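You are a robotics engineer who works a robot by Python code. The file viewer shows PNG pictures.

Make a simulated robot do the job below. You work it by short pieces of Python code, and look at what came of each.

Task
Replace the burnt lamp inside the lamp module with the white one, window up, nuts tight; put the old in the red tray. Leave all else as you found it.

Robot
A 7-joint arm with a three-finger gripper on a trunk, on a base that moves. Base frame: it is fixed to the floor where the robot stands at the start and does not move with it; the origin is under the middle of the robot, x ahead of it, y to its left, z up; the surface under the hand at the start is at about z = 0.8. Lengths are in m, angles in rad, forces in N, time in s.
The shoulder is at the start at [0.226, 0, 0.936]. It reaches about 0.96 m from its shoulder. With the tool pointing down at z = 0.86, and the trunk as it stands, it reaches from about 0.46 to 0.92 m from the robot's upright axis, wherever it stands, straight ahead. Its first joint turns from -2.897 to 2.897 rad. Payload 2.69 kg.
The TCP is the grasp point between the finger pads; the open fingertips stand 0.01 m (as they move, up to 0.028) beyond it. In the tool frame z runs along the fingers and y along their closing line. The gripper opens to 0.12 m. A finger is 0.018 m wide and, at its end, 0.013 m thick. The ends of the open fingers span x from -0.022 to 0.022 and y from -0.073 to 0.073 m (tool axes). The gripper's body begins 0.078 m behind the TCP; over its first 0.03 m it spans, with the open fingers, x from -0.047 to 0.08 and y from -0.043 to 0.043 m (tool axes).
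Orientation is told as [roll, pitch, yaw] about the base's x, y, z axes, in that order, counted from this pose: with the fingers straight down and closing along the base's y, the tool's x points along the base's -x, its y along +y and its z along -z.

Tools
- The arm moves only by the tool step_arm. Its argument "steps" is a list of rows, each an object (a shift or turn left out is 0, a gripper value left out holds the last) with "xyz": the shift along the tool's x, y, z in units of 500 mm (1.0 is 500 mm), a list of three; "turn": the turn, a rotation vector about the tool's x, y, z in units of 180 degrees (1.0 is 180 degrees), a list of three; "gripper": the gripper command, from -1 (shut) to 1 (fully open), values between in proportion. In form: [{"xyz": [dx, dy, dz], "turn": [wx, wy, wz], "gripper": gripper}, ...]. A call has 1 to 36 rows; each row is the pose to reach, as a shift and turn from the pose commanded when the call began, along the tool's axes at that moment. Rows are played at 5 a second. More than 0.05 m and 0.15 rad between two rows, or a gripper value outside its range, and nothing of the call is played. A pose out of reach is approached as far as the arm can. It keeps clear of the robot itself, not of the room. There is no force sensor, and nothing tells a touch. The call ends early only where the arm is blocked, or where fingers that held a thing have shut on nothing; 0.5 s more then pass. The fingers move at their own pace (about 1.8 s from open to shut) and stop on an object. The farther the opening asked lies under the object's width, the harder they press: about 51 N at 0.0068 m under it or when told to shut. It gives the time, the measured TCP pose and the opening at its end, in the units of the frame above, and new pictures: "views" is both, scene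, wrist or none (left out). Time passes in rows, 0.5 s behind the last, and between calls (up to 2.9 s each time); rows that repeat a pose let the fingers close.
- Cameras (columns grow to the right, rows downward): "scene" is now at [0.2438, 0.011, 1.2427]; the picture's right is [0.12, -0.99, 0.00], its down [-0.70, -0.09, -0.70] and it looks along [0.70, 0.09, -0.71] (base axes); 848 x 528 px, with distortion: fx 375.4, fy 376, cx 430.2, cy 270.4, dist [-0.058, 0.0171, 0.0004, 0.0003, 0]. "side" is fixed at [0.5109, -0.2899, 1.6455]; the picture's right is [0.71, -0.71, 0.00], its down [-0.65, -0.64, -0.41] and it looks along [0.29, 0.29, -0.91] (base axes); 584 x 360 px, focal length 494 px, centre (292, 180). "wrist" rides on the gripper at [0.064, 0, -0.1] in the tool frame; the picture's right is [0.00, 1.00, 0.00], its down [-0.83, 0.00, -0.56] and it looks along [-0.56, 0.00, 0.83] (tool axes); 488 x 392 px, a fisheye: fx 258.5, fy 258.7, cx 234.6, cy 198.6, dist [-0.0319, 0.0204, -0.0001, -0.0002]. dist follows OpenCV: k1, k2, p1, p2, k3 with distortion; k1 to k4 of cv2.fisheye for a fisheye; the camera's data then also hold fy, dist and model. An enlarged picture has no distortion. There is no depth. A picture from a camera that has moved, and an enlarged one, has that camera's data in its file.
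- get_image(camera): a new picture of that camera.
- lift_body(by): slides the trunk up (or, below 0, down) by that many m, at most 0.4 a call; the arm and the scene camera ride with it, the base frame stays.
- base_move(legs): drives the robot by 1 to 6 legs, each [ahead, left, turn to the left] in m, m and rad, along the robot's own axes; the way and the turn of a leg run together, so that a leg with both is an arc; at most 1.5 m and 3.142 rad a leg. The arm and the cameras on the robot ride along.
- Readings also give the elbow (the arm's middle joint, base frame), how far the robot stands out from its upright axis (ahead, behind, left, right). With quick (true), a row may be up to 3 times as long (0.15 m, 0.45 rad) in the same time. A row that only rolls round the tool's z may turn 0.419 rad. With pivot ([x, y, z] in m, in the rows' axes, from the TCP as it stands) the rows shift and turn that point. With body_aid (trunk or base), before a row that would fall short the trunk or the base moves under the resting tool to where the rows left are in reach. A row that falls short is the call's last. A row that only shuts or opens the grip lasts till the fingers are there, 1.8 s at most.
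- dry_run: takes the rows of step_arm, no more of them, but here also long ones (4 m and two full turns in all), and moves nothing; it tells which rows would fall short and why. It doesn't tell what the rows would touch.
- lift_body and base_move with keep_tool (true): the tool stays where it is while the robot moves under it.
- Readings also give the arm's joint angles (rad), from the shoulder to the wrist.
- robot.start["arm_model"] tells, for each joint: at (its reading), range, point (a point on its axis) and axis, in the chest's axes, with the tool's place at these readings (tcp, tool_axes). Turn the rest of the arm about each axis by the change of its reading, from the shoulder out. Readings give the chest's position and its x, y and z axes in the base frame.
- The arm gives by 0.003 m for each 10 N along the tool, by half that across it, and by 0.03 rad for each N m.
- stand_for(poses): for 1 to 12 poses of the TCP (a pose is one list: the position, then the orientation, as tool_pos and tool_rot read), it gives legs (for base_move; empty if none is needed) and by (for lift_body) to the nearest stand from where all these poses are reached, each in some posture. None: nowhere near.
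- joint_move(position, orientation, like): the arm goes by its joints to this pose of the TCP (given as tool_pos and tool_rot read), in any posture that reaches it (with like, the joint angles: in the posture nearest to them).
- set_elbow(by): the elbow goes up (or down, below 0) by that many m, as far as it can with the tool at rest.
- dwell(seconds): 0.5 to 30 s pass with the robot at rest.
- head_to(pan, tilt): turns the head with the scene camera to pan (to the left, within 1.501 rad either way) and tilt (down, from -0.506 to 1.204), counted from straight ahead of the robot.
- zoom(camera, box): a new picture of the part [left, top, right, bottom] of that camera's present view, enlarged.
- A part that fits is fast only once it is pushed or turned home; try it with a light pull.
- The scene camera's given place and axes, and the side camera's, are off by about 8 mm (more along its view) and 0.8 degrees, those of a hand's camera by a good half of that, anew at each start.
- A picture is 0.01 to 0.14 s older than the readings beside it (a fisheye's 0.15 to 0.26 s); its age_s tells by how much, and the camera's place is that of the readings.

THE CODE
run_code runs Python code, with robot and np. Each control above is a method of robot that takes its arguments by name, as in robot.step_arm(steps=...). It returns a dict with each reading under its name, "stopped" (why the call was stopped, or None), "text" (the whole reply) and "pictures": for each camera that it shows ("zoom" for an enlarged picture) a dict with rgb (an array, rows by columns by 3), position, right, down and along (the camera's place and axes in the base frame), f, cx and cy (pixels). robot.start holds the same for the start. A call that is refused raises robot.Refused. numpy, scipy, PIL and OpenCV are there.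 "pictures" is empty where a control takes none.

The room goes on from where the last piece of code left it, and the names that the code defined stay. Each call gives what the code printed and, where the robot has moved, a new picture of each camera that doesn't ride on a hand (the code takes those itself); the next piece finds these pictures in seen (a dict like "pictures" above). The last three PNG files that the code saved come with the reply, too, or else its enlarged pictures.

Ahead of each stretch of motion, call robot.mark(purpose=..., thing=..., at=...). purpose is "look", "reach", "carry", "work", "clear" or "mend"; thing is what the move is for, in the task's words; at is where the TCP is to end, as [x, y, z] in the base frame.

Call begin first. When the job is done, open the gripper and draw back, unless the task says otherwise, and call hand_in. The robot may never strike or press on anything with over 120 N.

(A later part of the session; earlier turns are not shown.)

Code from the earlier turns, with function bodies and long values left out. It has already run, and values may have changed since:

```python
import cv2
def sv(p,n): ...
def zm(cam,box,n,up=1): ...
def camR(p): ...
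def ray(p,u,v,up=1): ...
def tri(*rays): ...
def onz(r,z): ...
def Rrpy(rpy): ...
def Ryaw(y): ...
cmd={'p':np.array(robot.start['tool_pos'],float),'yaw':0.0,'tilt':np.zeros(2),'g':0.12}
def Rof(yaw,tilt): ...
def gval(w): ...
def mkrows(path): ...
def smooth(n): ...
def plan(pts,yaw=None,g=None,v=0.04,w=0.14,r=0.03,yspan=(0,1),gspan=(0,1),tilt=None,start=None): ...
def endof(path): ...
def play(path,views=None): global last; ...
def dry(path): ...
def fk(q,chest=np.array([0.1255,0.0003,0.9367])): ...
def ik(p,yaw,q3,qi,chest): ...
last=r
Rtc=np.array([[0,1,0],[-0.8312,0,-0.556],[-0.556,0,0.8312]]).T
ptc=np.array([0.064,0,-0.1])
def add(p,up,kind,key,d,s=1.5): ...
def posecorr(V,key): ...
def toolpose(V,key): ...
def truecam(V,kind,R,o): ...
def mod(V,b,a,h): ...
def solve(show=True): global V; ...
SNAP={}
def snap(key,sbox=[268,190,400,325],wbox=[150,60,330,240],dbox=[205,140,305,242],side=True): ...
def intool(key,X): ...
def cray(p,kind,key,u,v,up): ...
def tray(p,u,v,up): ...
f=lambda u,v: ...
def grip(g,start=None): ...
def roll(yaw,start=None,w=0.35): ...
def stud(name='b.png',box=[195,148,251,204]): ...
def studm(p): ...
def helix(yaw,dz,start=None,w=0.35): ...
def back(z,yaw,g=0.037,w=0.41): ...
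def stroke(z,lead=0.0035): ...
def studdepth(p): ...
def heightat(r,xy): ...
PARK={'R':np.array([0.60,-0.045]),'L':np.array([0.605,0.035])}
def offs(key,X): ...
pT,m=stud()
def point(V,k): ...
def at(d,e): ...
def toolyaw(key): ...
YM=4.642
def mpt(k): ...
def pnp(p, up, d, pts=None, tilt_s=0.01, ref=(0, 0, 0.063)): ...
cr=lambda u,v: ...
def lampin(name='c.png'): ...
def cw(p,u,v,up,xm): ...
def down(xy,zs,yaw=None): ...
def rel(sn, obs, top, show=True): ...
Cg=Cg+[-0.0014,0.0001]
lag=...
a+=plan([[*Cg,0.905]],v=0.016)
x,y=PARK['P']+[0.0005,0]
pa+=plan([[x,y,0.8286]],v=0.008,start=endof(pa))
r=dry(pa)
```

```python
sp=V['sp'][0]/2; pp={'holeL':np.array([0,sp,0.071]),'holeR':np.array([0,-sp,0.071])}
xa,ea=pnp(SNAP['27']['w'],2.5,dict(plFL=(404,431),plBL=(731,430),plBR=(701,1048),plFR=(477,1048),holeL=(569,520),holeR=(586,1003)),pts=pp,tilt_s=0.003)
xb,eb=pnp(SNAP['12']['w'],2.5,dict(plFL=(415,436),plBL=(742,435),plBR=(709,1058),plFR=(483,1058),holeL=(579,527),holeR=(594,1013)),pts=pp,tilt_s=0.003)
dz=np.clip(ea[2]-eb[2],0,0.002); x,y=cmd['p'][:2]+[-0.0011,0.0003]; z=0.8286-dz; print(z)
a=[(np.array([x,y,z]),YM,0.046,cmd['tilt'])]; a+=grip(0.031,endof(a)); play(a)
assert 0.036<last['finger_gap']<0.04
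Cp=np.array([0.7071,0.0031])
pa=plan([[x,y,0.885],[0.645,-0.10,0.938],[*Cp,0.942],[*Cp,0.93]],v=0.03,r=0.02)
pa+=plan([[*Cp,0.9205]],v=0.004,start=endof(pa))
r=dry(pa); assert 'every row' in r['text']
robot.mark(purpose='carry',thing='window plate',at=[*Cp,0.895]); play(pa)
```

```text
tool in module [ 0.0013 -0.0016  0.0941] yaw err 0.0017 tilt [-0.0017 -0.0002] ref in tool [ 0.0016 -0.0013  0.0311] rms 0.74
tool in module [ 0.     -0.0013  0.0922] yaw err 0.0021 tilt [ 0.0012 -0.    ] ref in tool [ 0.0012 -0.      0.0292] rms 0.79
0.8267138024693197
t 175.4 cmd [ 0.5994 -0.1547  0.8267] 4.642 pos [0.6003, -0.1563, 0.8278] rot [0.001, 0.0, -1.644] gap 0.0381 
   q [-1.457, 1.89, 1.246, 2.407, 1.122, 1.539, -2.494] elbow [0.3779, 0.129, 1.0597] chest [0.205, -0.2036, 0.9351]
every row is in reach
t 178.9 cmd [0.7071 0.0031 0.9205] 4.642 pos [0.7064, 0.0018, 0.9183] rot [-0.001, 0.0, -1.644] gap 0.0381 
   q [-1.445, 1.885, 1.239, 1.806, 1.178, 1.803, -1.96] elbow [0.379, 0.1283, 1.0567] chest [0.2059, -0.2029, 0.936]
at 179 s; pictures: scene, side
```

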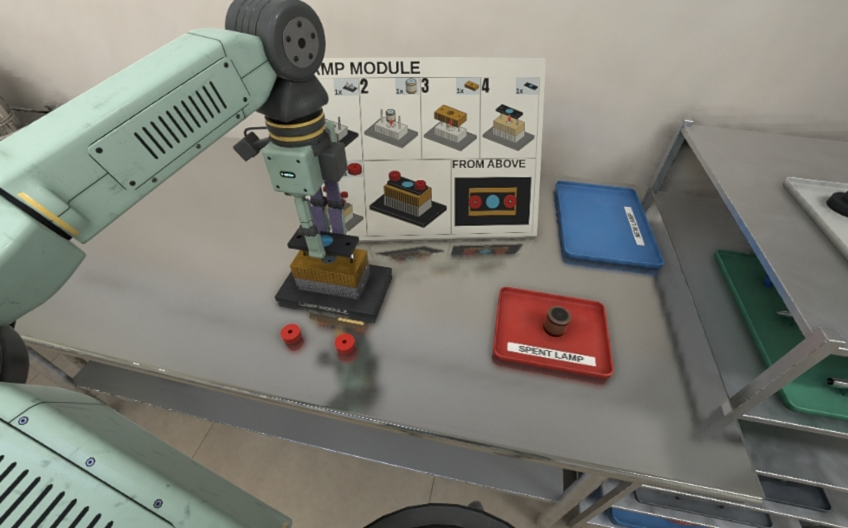

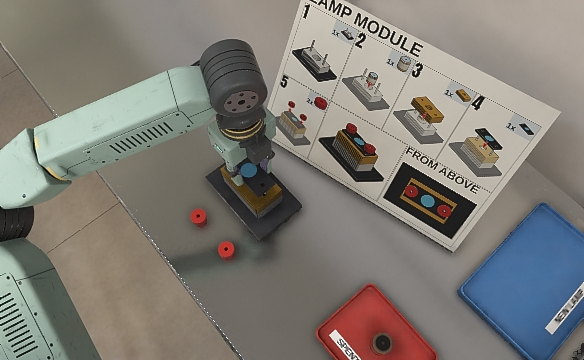

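```python
s=snap('28',sbox=[268,195,400,320],wbox=[110,20,350,260],dbox=[200,135,305,245])
```

```text
at 179 s; pictures: a.png, c.png, b.png
```

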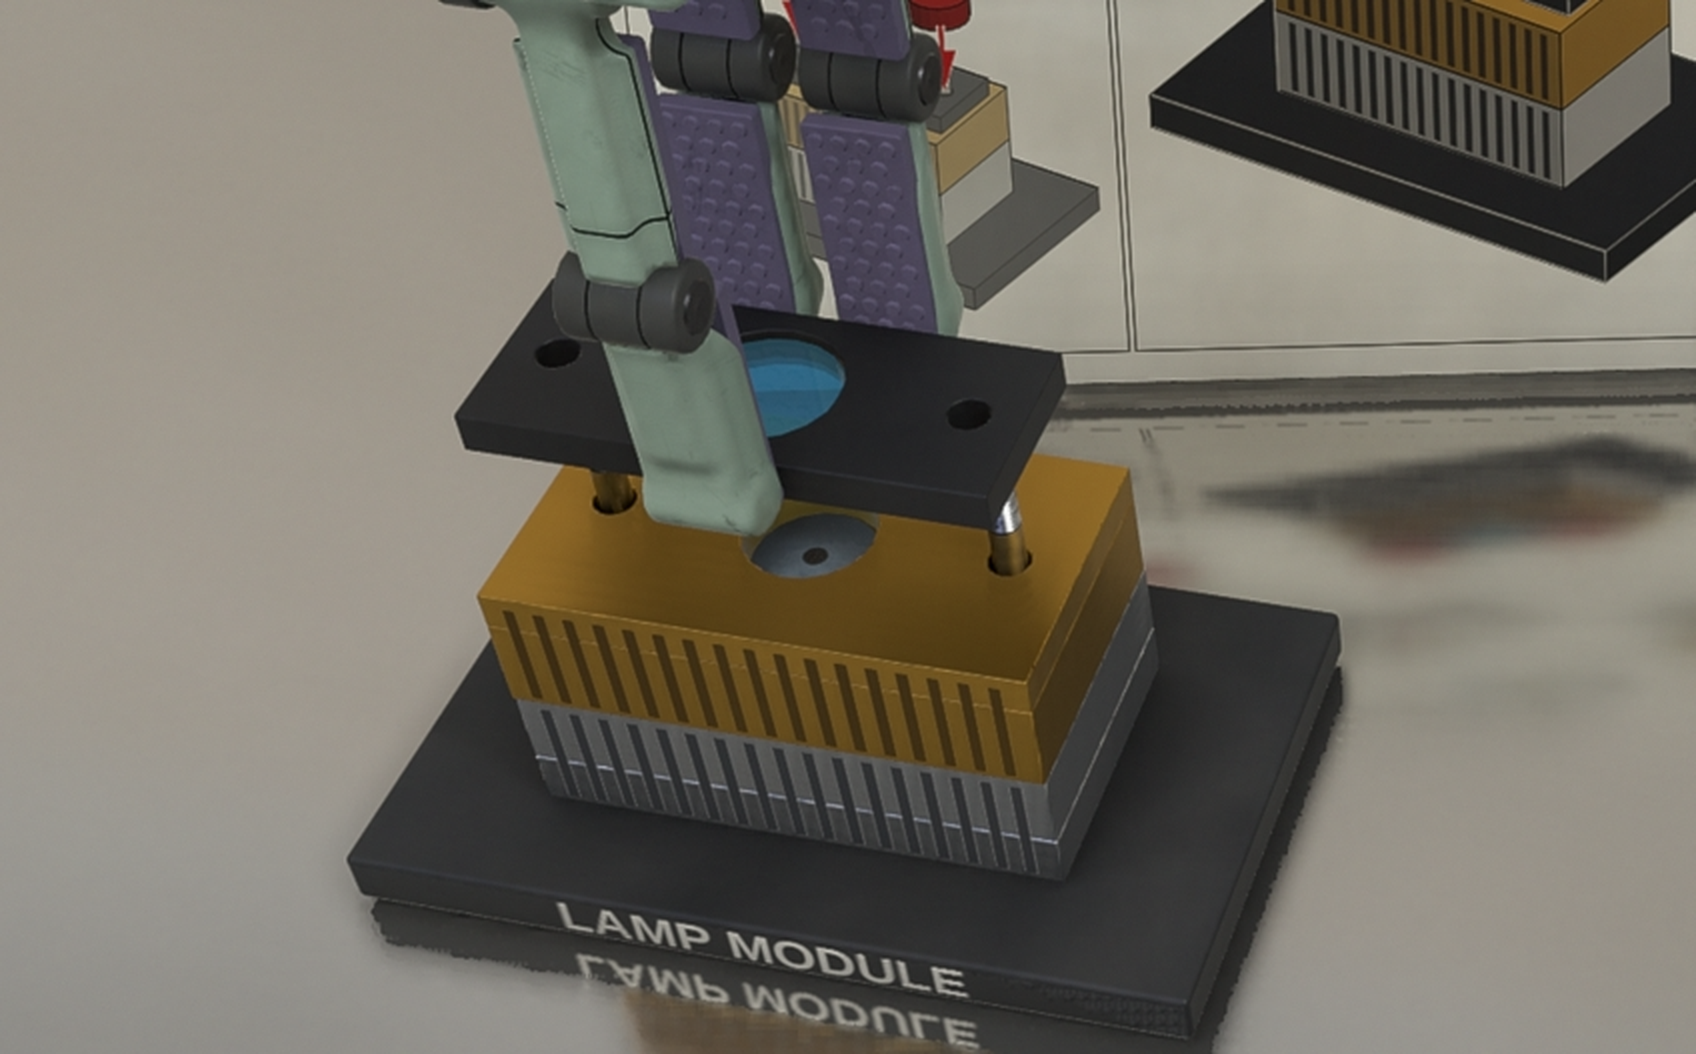

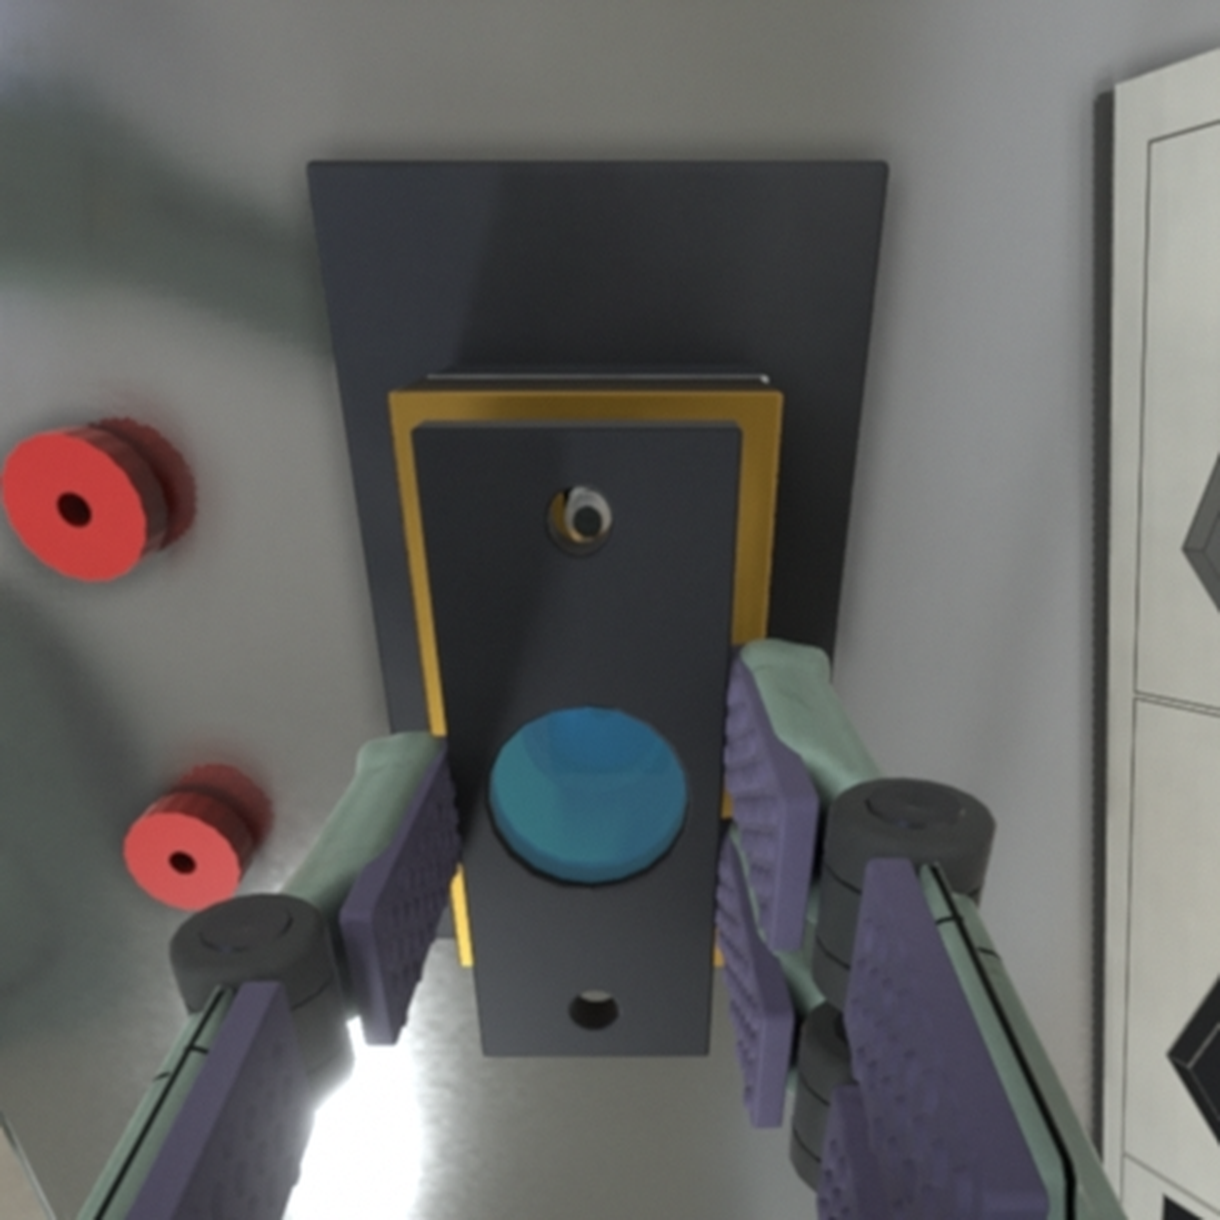

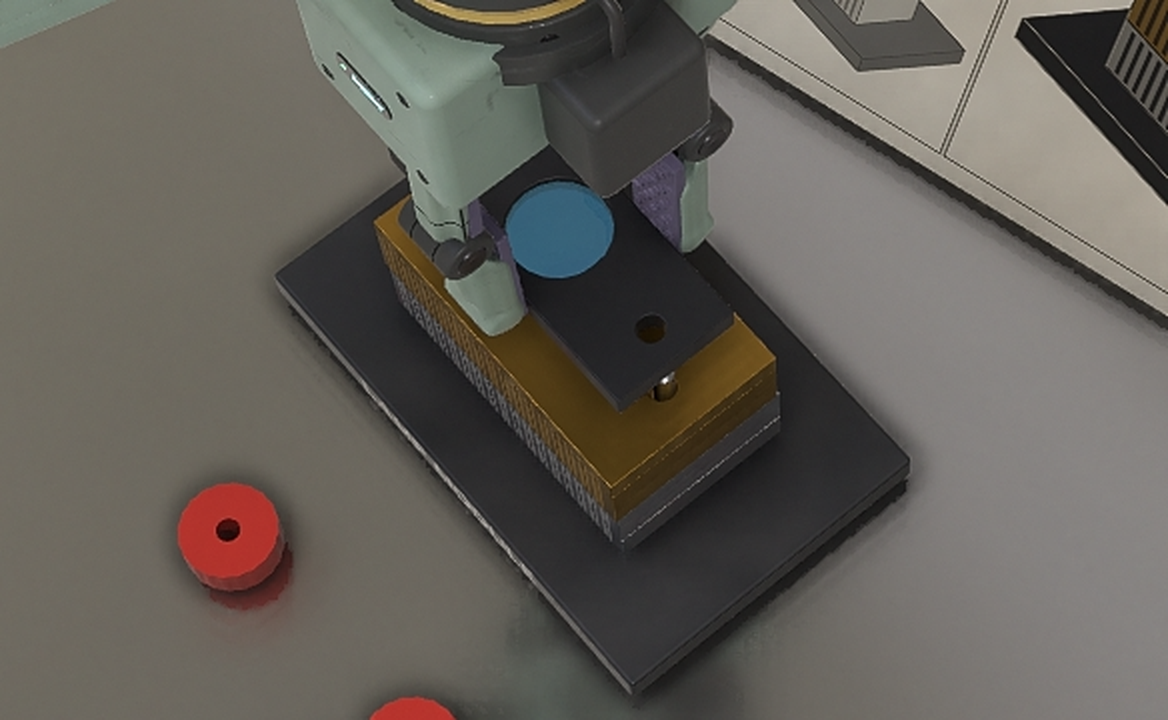

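```python
x=rel(SNAP['28'],{'s':{'baseFL':(346,858),'baseFR':(1189,1003),'baseBR':(1338,615),'stFR':(1047,782),'stBR':(1145,568),'*plFL':(454,414),'*plFR':(987,497),'*plBR':(1062,353),'*holeL':(557,353),'*holeR':(969,414)},
 'w':{'baseFL':(306,161),'baseBL':(889,161),'stBL':(768,376),'studL':(587,522),'pkL':(74,510),'pkR':(182,862),'*plFL':(413,429),'*plBL':(742,428),'*plBR':(709,1055),'*plFR':(483,1055),'*holeL':(578,520),'*holeR':(594,1010)},
 'd':{'baseFL':(274,277),'baseFR':(632,683),'baseBR':(910,459),'stFR':(620,518),'stBR':(780,393),'*holeR':(650,328)}},0.071)
```

```text
part shift [-0.0005  0.0024  0.0254] rot [ 0.0043  0.0022 -0.0024] tool [-0.0005  0.0004  0.1173] -0.0012372277653387442 [ 0.0006 -0.0006] rms 0.62
  hole axis - stud at tip height (mm) [-0.46  2.47]
  hole axis - stud at tip height (mm) [-0.64  2.47]
at 179 s; pictures: none, as the robot has not moved
```

```python
Cp=Cp+[0.0004,-0.0024]
play(down(Cp,[0.920,0.919]))
s=snap('29',sbox=[268,195,400,320],wbox=[110,20,350,260],side=False)
```

```text
t 179.4 cmd [0.7075 0.0007 0.919 ] 4.642 pos [0.7087, -0.0007, 0.9184] rot [-0.001, 0.0, -1.644] gap 0.0381 
   q [-1.438, 1.885, 1.241, 1.81, 1.178, 1.798, -1.969] elbow [0.3821, 0.1275, 1.0594] chest [0.206, -0.2029, 0.936]
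at 179 s; pictures: scene, side, a.png, c.png
```

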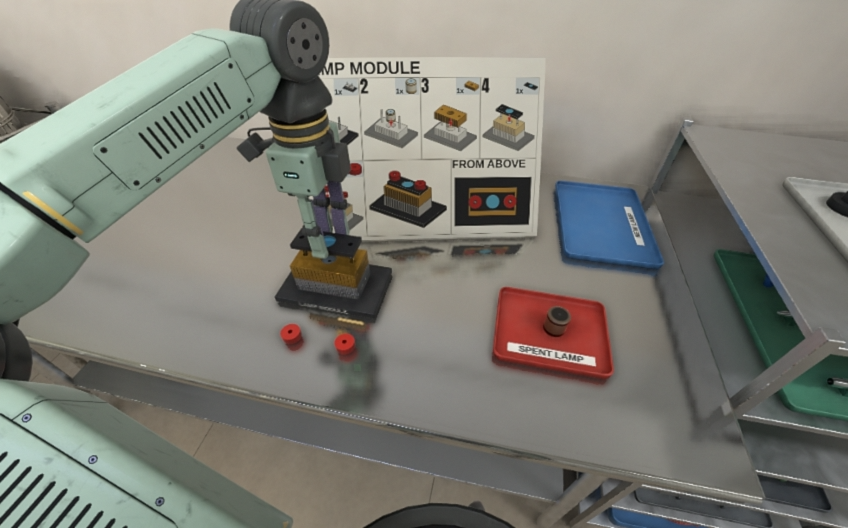

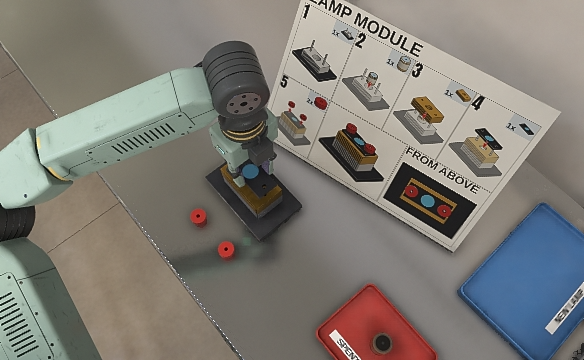

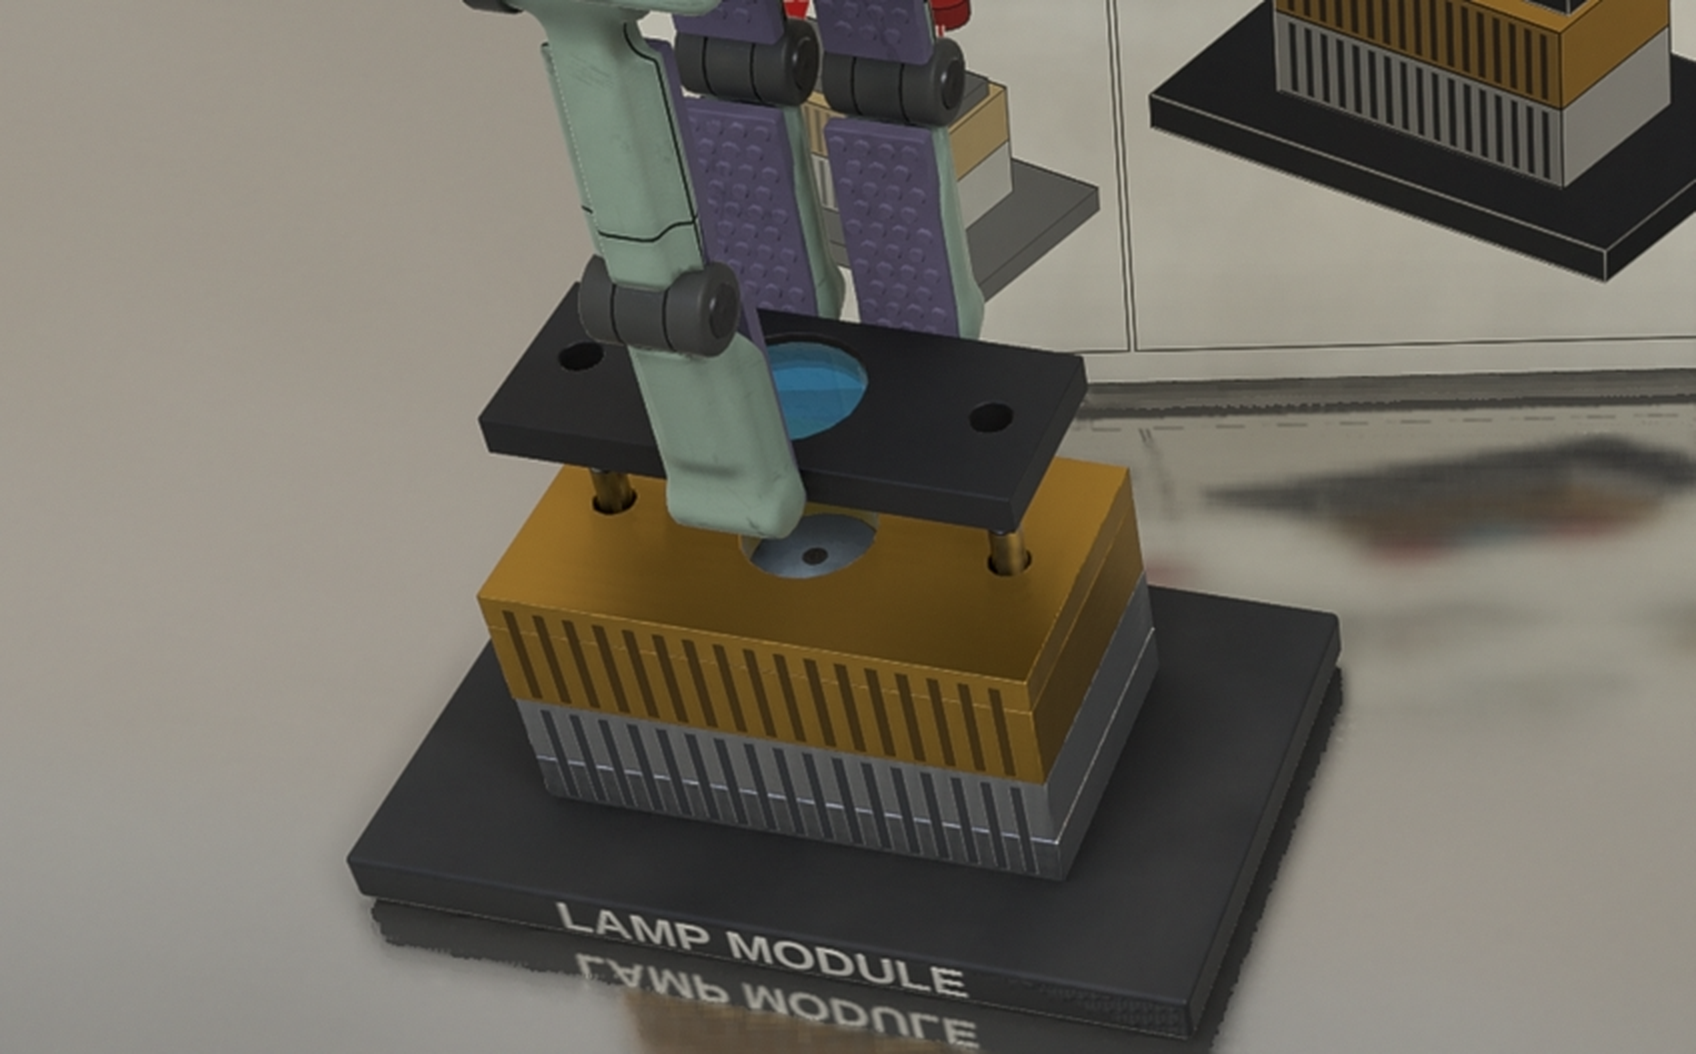

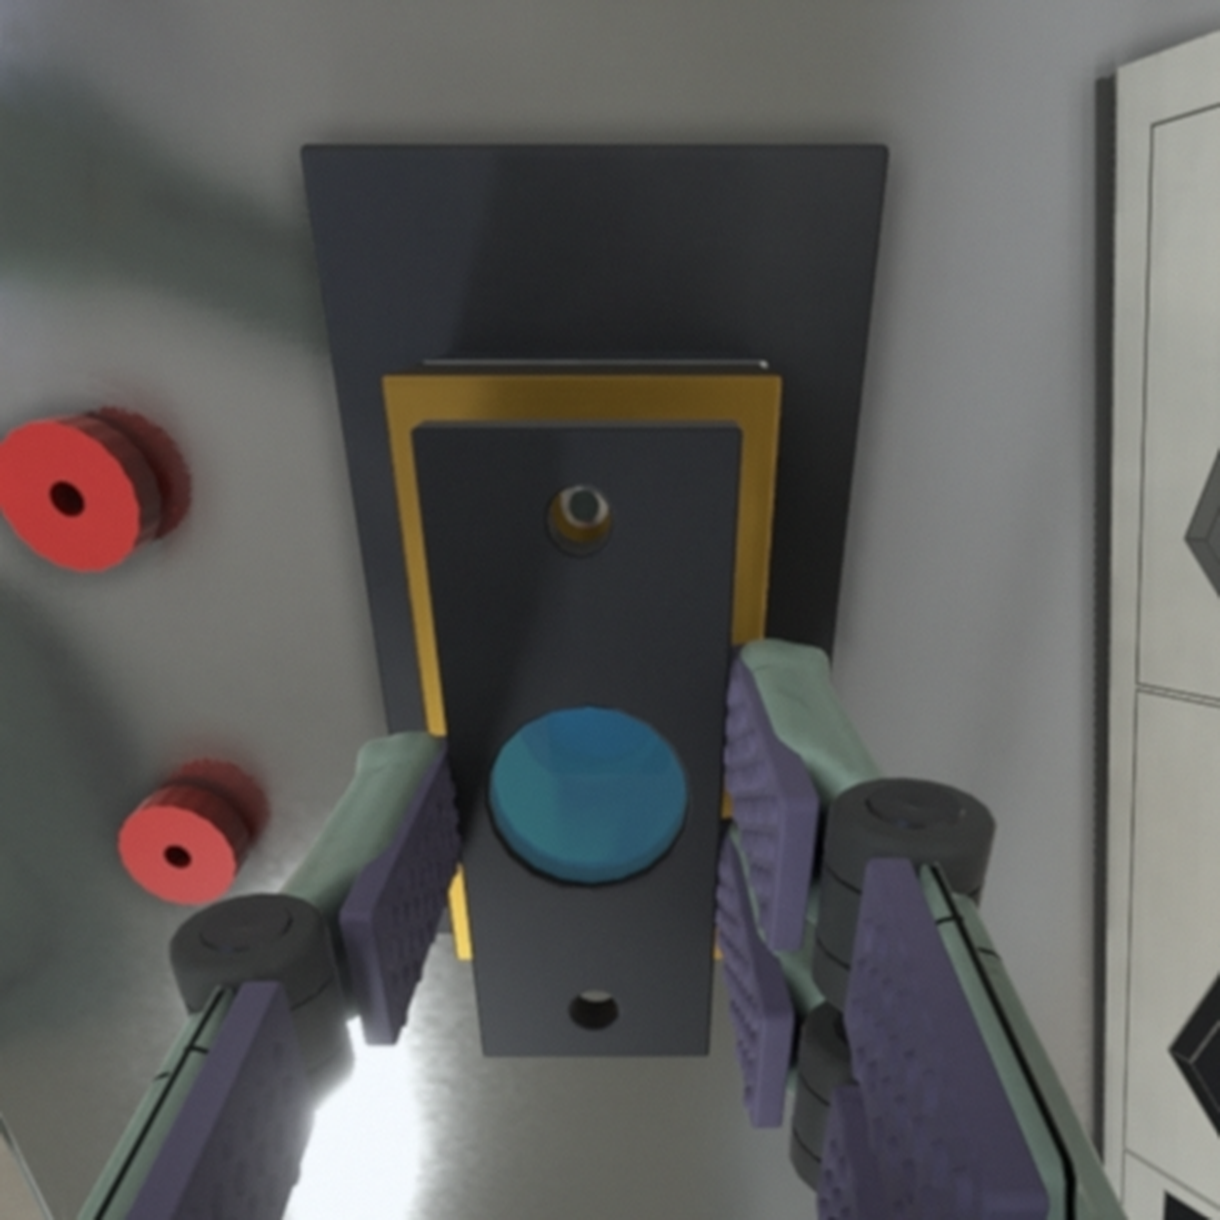

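```python
x=rel(SNAP['29'],{'s':{'baseFL':(346,858),'baseFR':(1189,1003),'baseBR':(1338,615),'stFR':(1047,782),'stBR':(1145,568),'*plFL':(478,417),'*plFR':(1011,500),'*plBR':(1083,356),'*holeL':(580,356),'*holeR':(991,417)},
 'w':{'baseFL':(301,145),'baseBL':(889,145),'stBL':(767,361),'studL':(584,505),'pkL':(67,498),'pkR':(178,856),'*plFL':(413,429),'*plBL':(742,428),'*plBR':(709,1055),'*plFR':(483,1055),'*holeL':(578,520),'*holeR':(594,1010)}},0.071)
p=robot.zoom(camera='wrist',box=[110,20,350,260])['pictures']['zoom']
g=lambda p:cv2.cvtColor(p['rgb'],cv2.COLOR_RGB2GRAY).astype(np.float32)[30:160,100:380]
print(cv2.phaseCorrelate(g(SNAP['29']['w']),g(p),cv2.createHanningWindow((280,130),cv2.CV_32F)))
p=zm('wrist',[200,85,250,135],'c.png',2)
```

```text
part shift [ 0.0004 -0.0005  0.0243] rot [ 0.0058  0.0036 -0.0002] tool [ 0.0004 -0.0026  0.1166] -9.8252859457304e-06 [0.0085 0.0035] rms 1.07
  hole axis - stud at tip height (mm) [ 0.35 -0.48]
  hole axis - stud at tip height (mm) [ 0.34 -0.48]
((0.005677805984589668, 0.46686511939853403), 0.8556057583647991)
at 179 s; pictures: c.png
```

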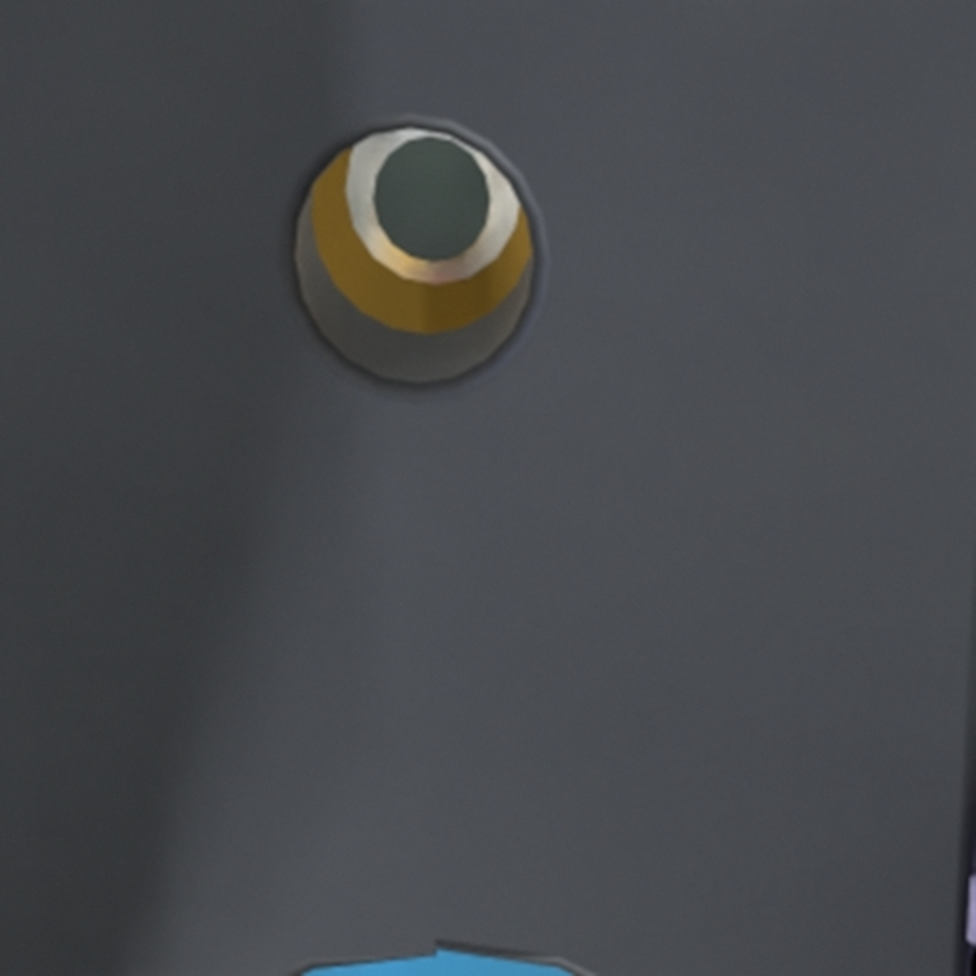

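```python
Cp=Cp+[0,0.0002]
play(down(Cp,[0.9175,0.916,0.9145,0.912]))
lag=last['tool_pos'][2]-cmd['p'][2]; print('lag',lag)
if lag<0.002: play(down(Cp,[0.908,0.903,0.898,0.8955,0.8938]))
s=snap('30',sbox=[275,200,385,300],wbox=[110,20,350,260],side=False)
```

```text
t 180.7 cmd [0.7075 0.0009 0.912 ] 4.642 pos [0.7069, 0.0005, 0.9124] rot [-0.001, 0.0, -1.644] gap 0.0381 
   q [-1.443, 1.874, 1.251, 1.824, 1.187, 1.787, -1.97] elbow [0.3827, 0.1318, 1.0572] chest [0.2059, -0.2029, 0.936]
lag 0.00039999999999995595
t 181.8 cmd [0.7075 0.0009 0.8938] 4.642 pos [0.7055, 0.0, 0.8941] rot [0.0, 0.003, -1.642] gap 0.0381 
   q [-1.45, 1.855, 1.276, 1.85, 1.21, 1.763, -1.977] elbow [0.3791, 0.1338, 1.0502] chest [0.2056, -0.2029, 0.9362]
at 182 s; pictures: scene, side, a.png, c.png
```

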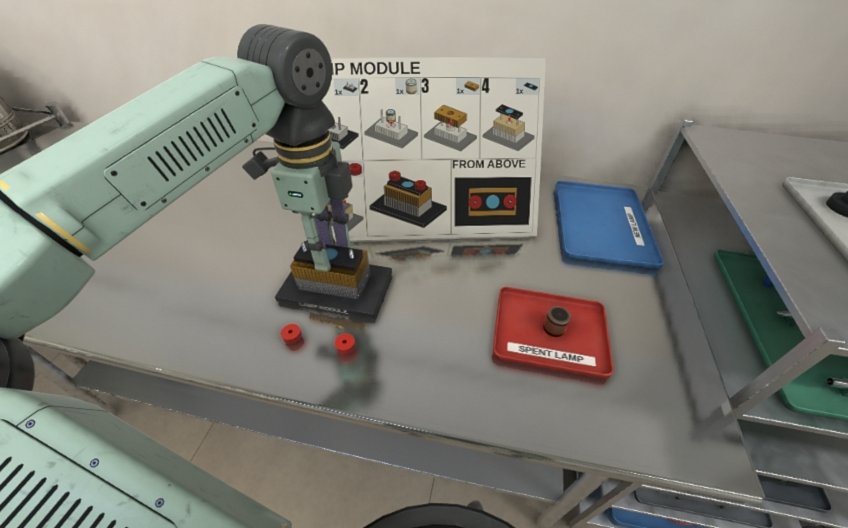

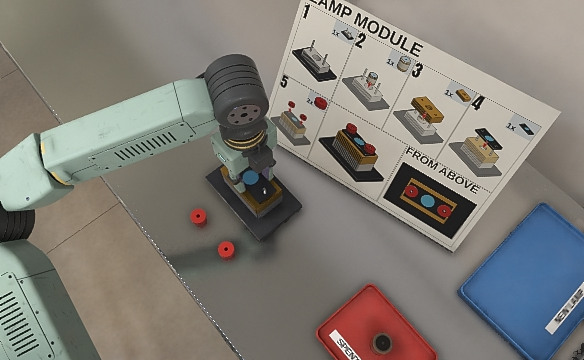

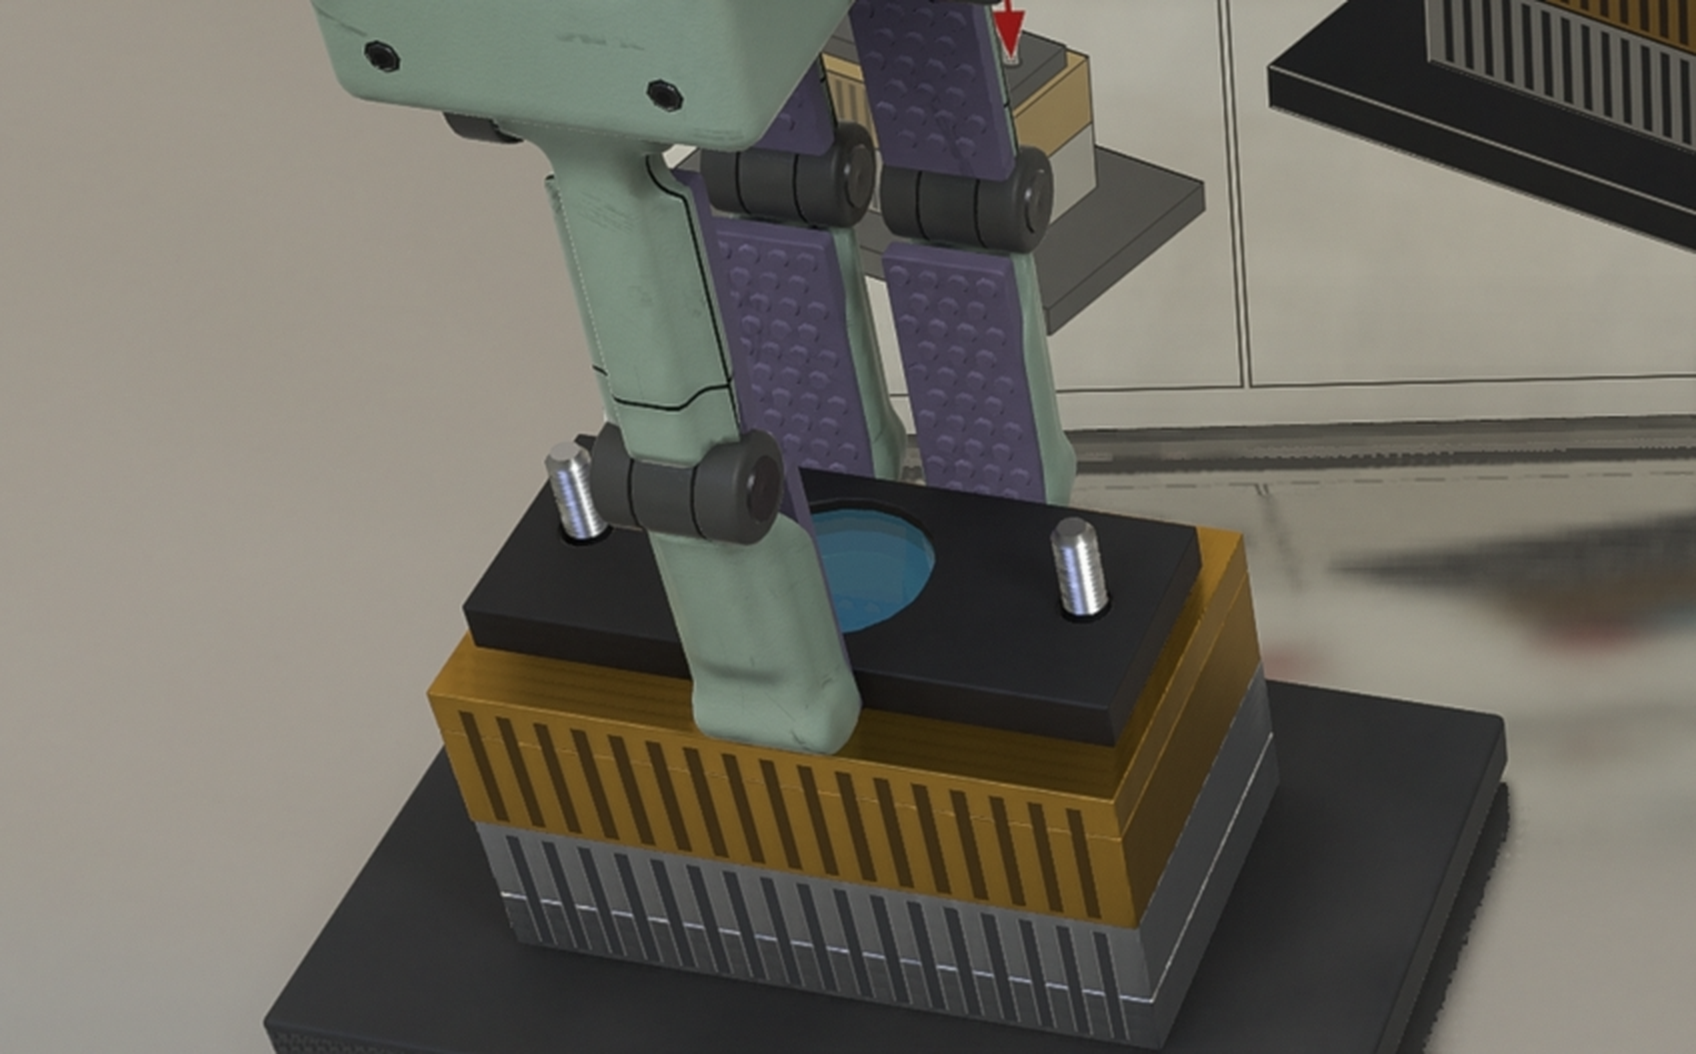

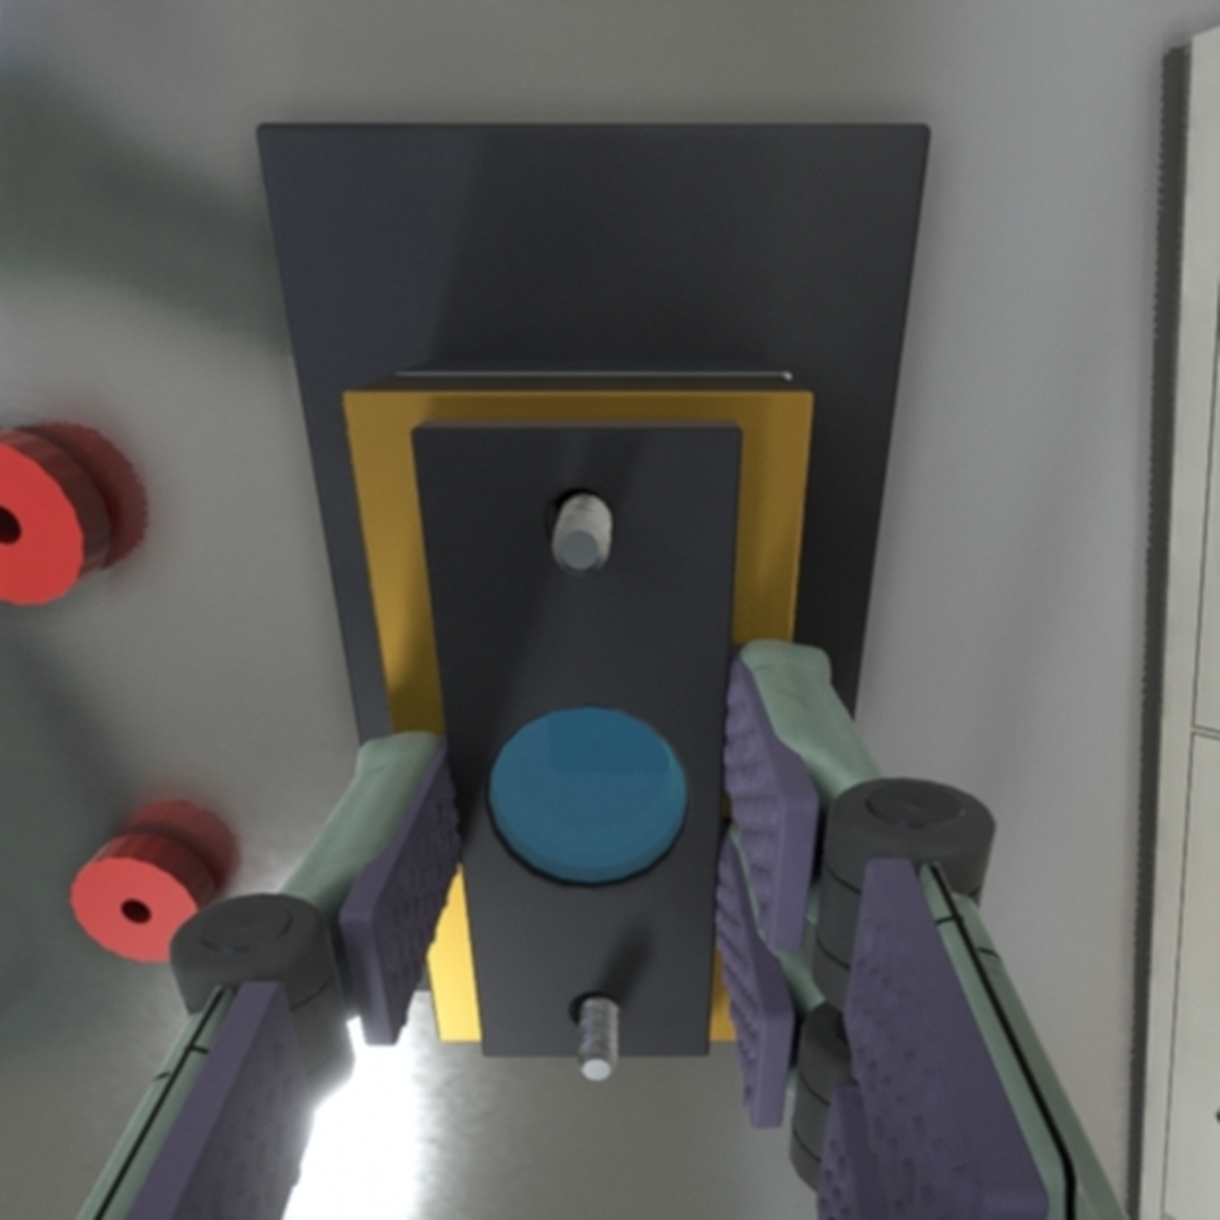

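```python
robot.mark(purpose='clear',thing='window plate',at=[*Cp,0.925])
a=grip(0.048); a+=plan([[*Cp,0.922]],v=0.014); play(a)
x,y=V['pkR'][:2]+[0.0007,0.0005]
pa=plan([[*Cp,0.942],[0.65,-0.025,0.938],[x,y,0.895],[x,y,0.852]],g=0.042,yaw=5.1,v=0.032,r=0.018,gspan=(0.2,1),yspan=(0.12,0.85))
pa+=plan([[x,y,0.8302]],v=0.008,start=endof(pa))
r=dry(pa); assert 'every row' in r['text']
robot.mark(purpose='reach',thing='right nut',at=[x,y,0.830]); play(pa)
```

```text
t 183.7 cmd [0.7075 0.0009 0.922 ] 4.642 pos [0.7072, 0.002, 0.9222] rot [0.0, 0.003, -1.642] gap 0.0479 
   q [-1.438, 1.885, 1.23, 1.805, 1.176, 1.81, -1.969] elbow [0.3832, 0.1284, 1.0613] chest [0.2052, -0.2038, 0.9357]
every row is in reach
t 186.6 cmd [ 0.5994 -0.0449  0.8302] 5.1 pos [0.5988, -0.0453, 0.8284] rot [0.003, -0.001, -1.189] gap 0.0421 
   q [-1.717, 1.852, 1.286, 2.309, 1.175, 1.581, -2.588] elbow [0.2895, 0.1415, 1.0447] chest [0.2052, -0.2038, 0.9357]
at 187 s; pictures: scene, side
```

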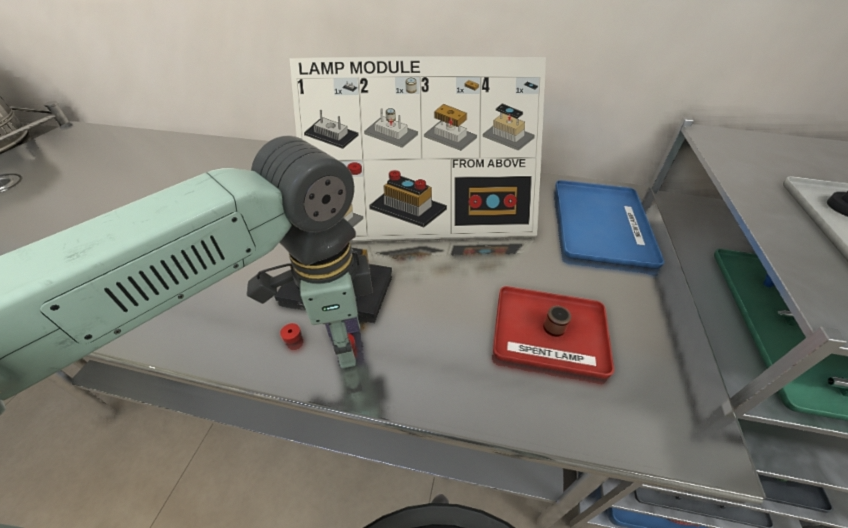

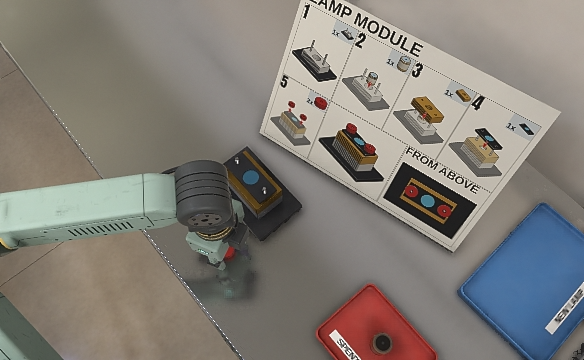

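```python
def nutin(p,z0=0.0157):
    a=cv2.GaussianBlur(p['rgb'],(0,0),0.8).astype(float); m=studm(p); H=m['hole']
    red=(a[...,0]-np.maximum(a[...,1],a[...,2]))
    R,o=truecam(V,'wrist',Rtc,ptc); from scipy.ndimage import map_coordinates
    rs=np.linspace(0.011,0.016,101); out=[]
    for th in np.radians(np.linspace(140,220,81)):
        X=H+np.c_[rs*np.cos(th),rs*np.sin(th),0*rs]; q=(X-o)@R
        v=map_coordinates(red,[q[:,1]/q[:,2]*p['f']+p['cy']-.5,q[:,0]/q[:,2]*p['f']+p['cx']-.5],order=1)
        t=(v[:10].mean()+v[-10:].mean())/2; out.append(rs[np.argmax(v<t)])
    return H,np.mean(out)
print('ref',nutin(SNAP['3']['w']),nutin(SNAP['5']['w']),nutin(pT))
p,m=stud(); print(nutin(p))
```

```text
{'hole': array([0.0005, 0.0004, 0.0157]), 'd': array([5.6164, 6.8288]), 'depth_mm': np.float64(1.03), 'dy_mm': np.float64(-0.01), 'area': np.float64(12.6)}
{'hole': array([0.0006, 0.0004, 0.0157]), 'd': array([5.7256, 6.8157]), 'depth_mm': np.float64(1.78), 'dy_mm': np.float64(0.03), 'area': np.float64(12.6)}
{'hole': array([ 0.0016, -0.0002,  0.0157]), 'd': array([5.8291, 6.7171]), 'depth_mm': np.float64(0.9), 'dy_mm': np.float64(0.0), 'area': np.float64(11.4)}
ref (array([0.0005, 0.0004, 0.0157]), np.float64(0.013520370370370372)) (array([0.0006, 0.0004, 0.0157]), np.float64(0.013609259259259258)) (array([ 0.0016, -0.0002,  0.0157]), np.float64(0.013453703703703706))
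{'hole': array([0.0002, 0.0008, 0.0157]), 'd': array([6.0196, 6.7139]), 'depth_mm': np.float64(4.28), 'dy_mm': np.float64(0.05), 'area': np.float64(4.9)}
{'hole': array([0.0002, 0.0008, 0.0157]), 'd': array([6.0196, 6.7139]), 'depth_mm': np.float64(4.28), 'dy_mm': np.float64(0.05), 'area': np.float64(4.9)}
(array([0.0002, 0.0008, 0.0157]), np.float64(0.013791975308641973))
at 187 s; pictures: b.png
```

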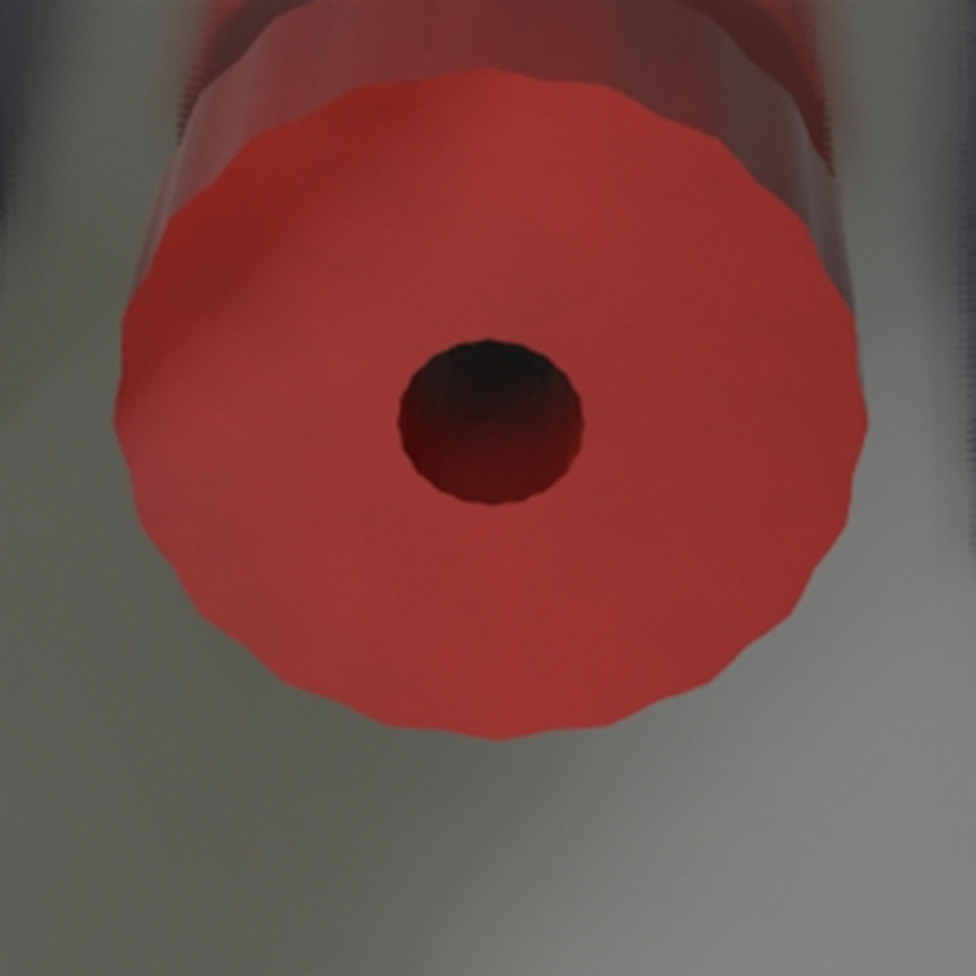

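```python
p1=cmd['p']+Ryaw(cmd['yaw'])@np.array([0.0007,0.0002,-0.0012])
a=[(p1,cmd['yaw'],0.034,cmd['tilt'])]; a+=grip(0.019,endof(a)); play(a)
assert 0.025<last['finger_gap']<0.029
SR=point(V,'studR@1'); SL=point(V,'studL@1'); print(SR,SL)
NR=SR[:2]+[0.0004,0.0005]; x,y=p1[:2]
pa=plan([[x,y,0.89],[0.645,-0.04,0.938],[*NR,0.942],[*NR,0.932]],yaw=5.45,v=0.03,r=0.02,yspan=(0.3,0.95))
pa+=plan([[*NR,0.922]],v=0.004,start=endof(pa))
r=dry(pa); assert 'every row' in r['text']
robot.mark(purpose='carry',thing='right nut onto its stud',at=[*NR,0.908]); play(pa)
```

```text
t 188.0 cmd [ 0.5993 -0.0442  0.8314] 5.1 pos [0.5994, -0.0449, 0.8295] rot [0.004, -0.001, -1.183] gap 0.0261 
   q [-1.717, 1.854, 1.286, 2.304, 1.175, 1.581, -2.592] elbow [0.2897, 0.1389, 1.0465] chest [0.2052, -0.2038, 0.9357]
[ 0.7046 -0.0346  0.8873] [0.7097 0.0393 0.8873]
every row is in reach
t 190.8 cmd [ 0.705  -0.0341  0.922 ] 5.45 pos [0.7053, -0.0335, 0.9217] rot [0.0, -0.001, -0.838] gap 0.0261 
   q [-1.433, 1.967, 1.264, 1.861, 1.098, 1.73, -2.834] elbow [0.3825, 0.1167, 1.0849] chest [0.2052, -0.2038, 0.9355]
at 191 s; pictures: scene, side
```

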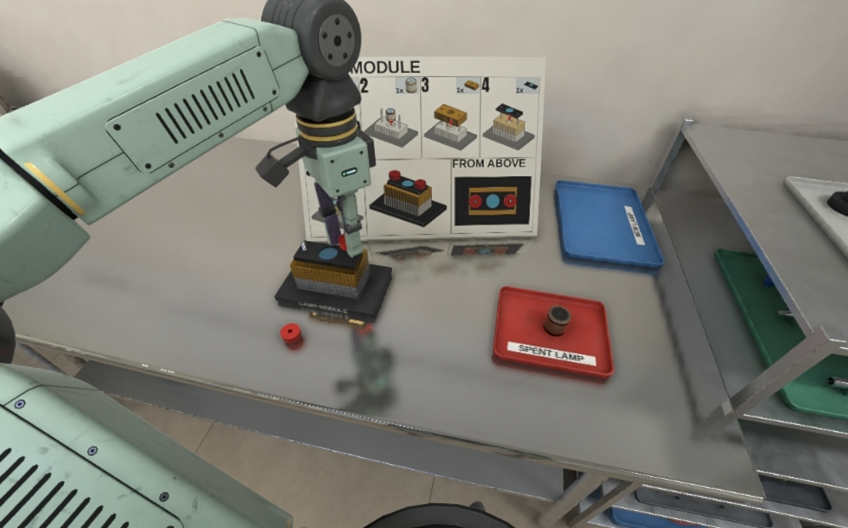

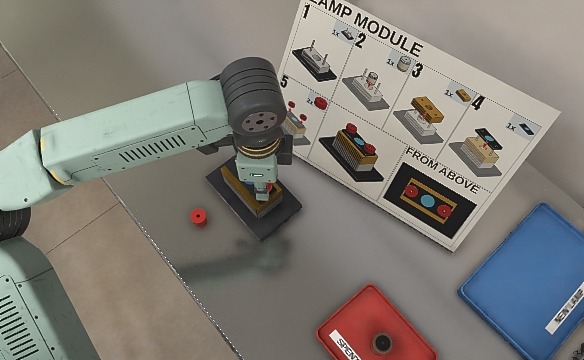

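```python
p,m=stud(); print(nutin(p)); s=snap('31',sbox=[268,195,400,320],wbox=[110,20,350,260],dbox=[200,135,305,245])
```

```text
{'hole': array([-0.0004,  0.0002,  0.0157]), 'd': array([5.4771, 6.6019]), 'depth_mm': np.float64(3.67), 'dy_mm': np.float64(-0.58), 'area': np.float64(4.5)}
{'hole': array([-0.0004,  0.0002,  0.0157]), 'd': array([5.4771, 6.6019]), 'depth_mm': np.float64(3.67), 'dy_mm': np.float64(-0.58), 'area': np.float64(4.5)}
(array([-0.0004,  0.0002,  0.0157]), np.float64(0.013873456790123454))
at 191 s; pictures: a.png, c.png, b.png
```

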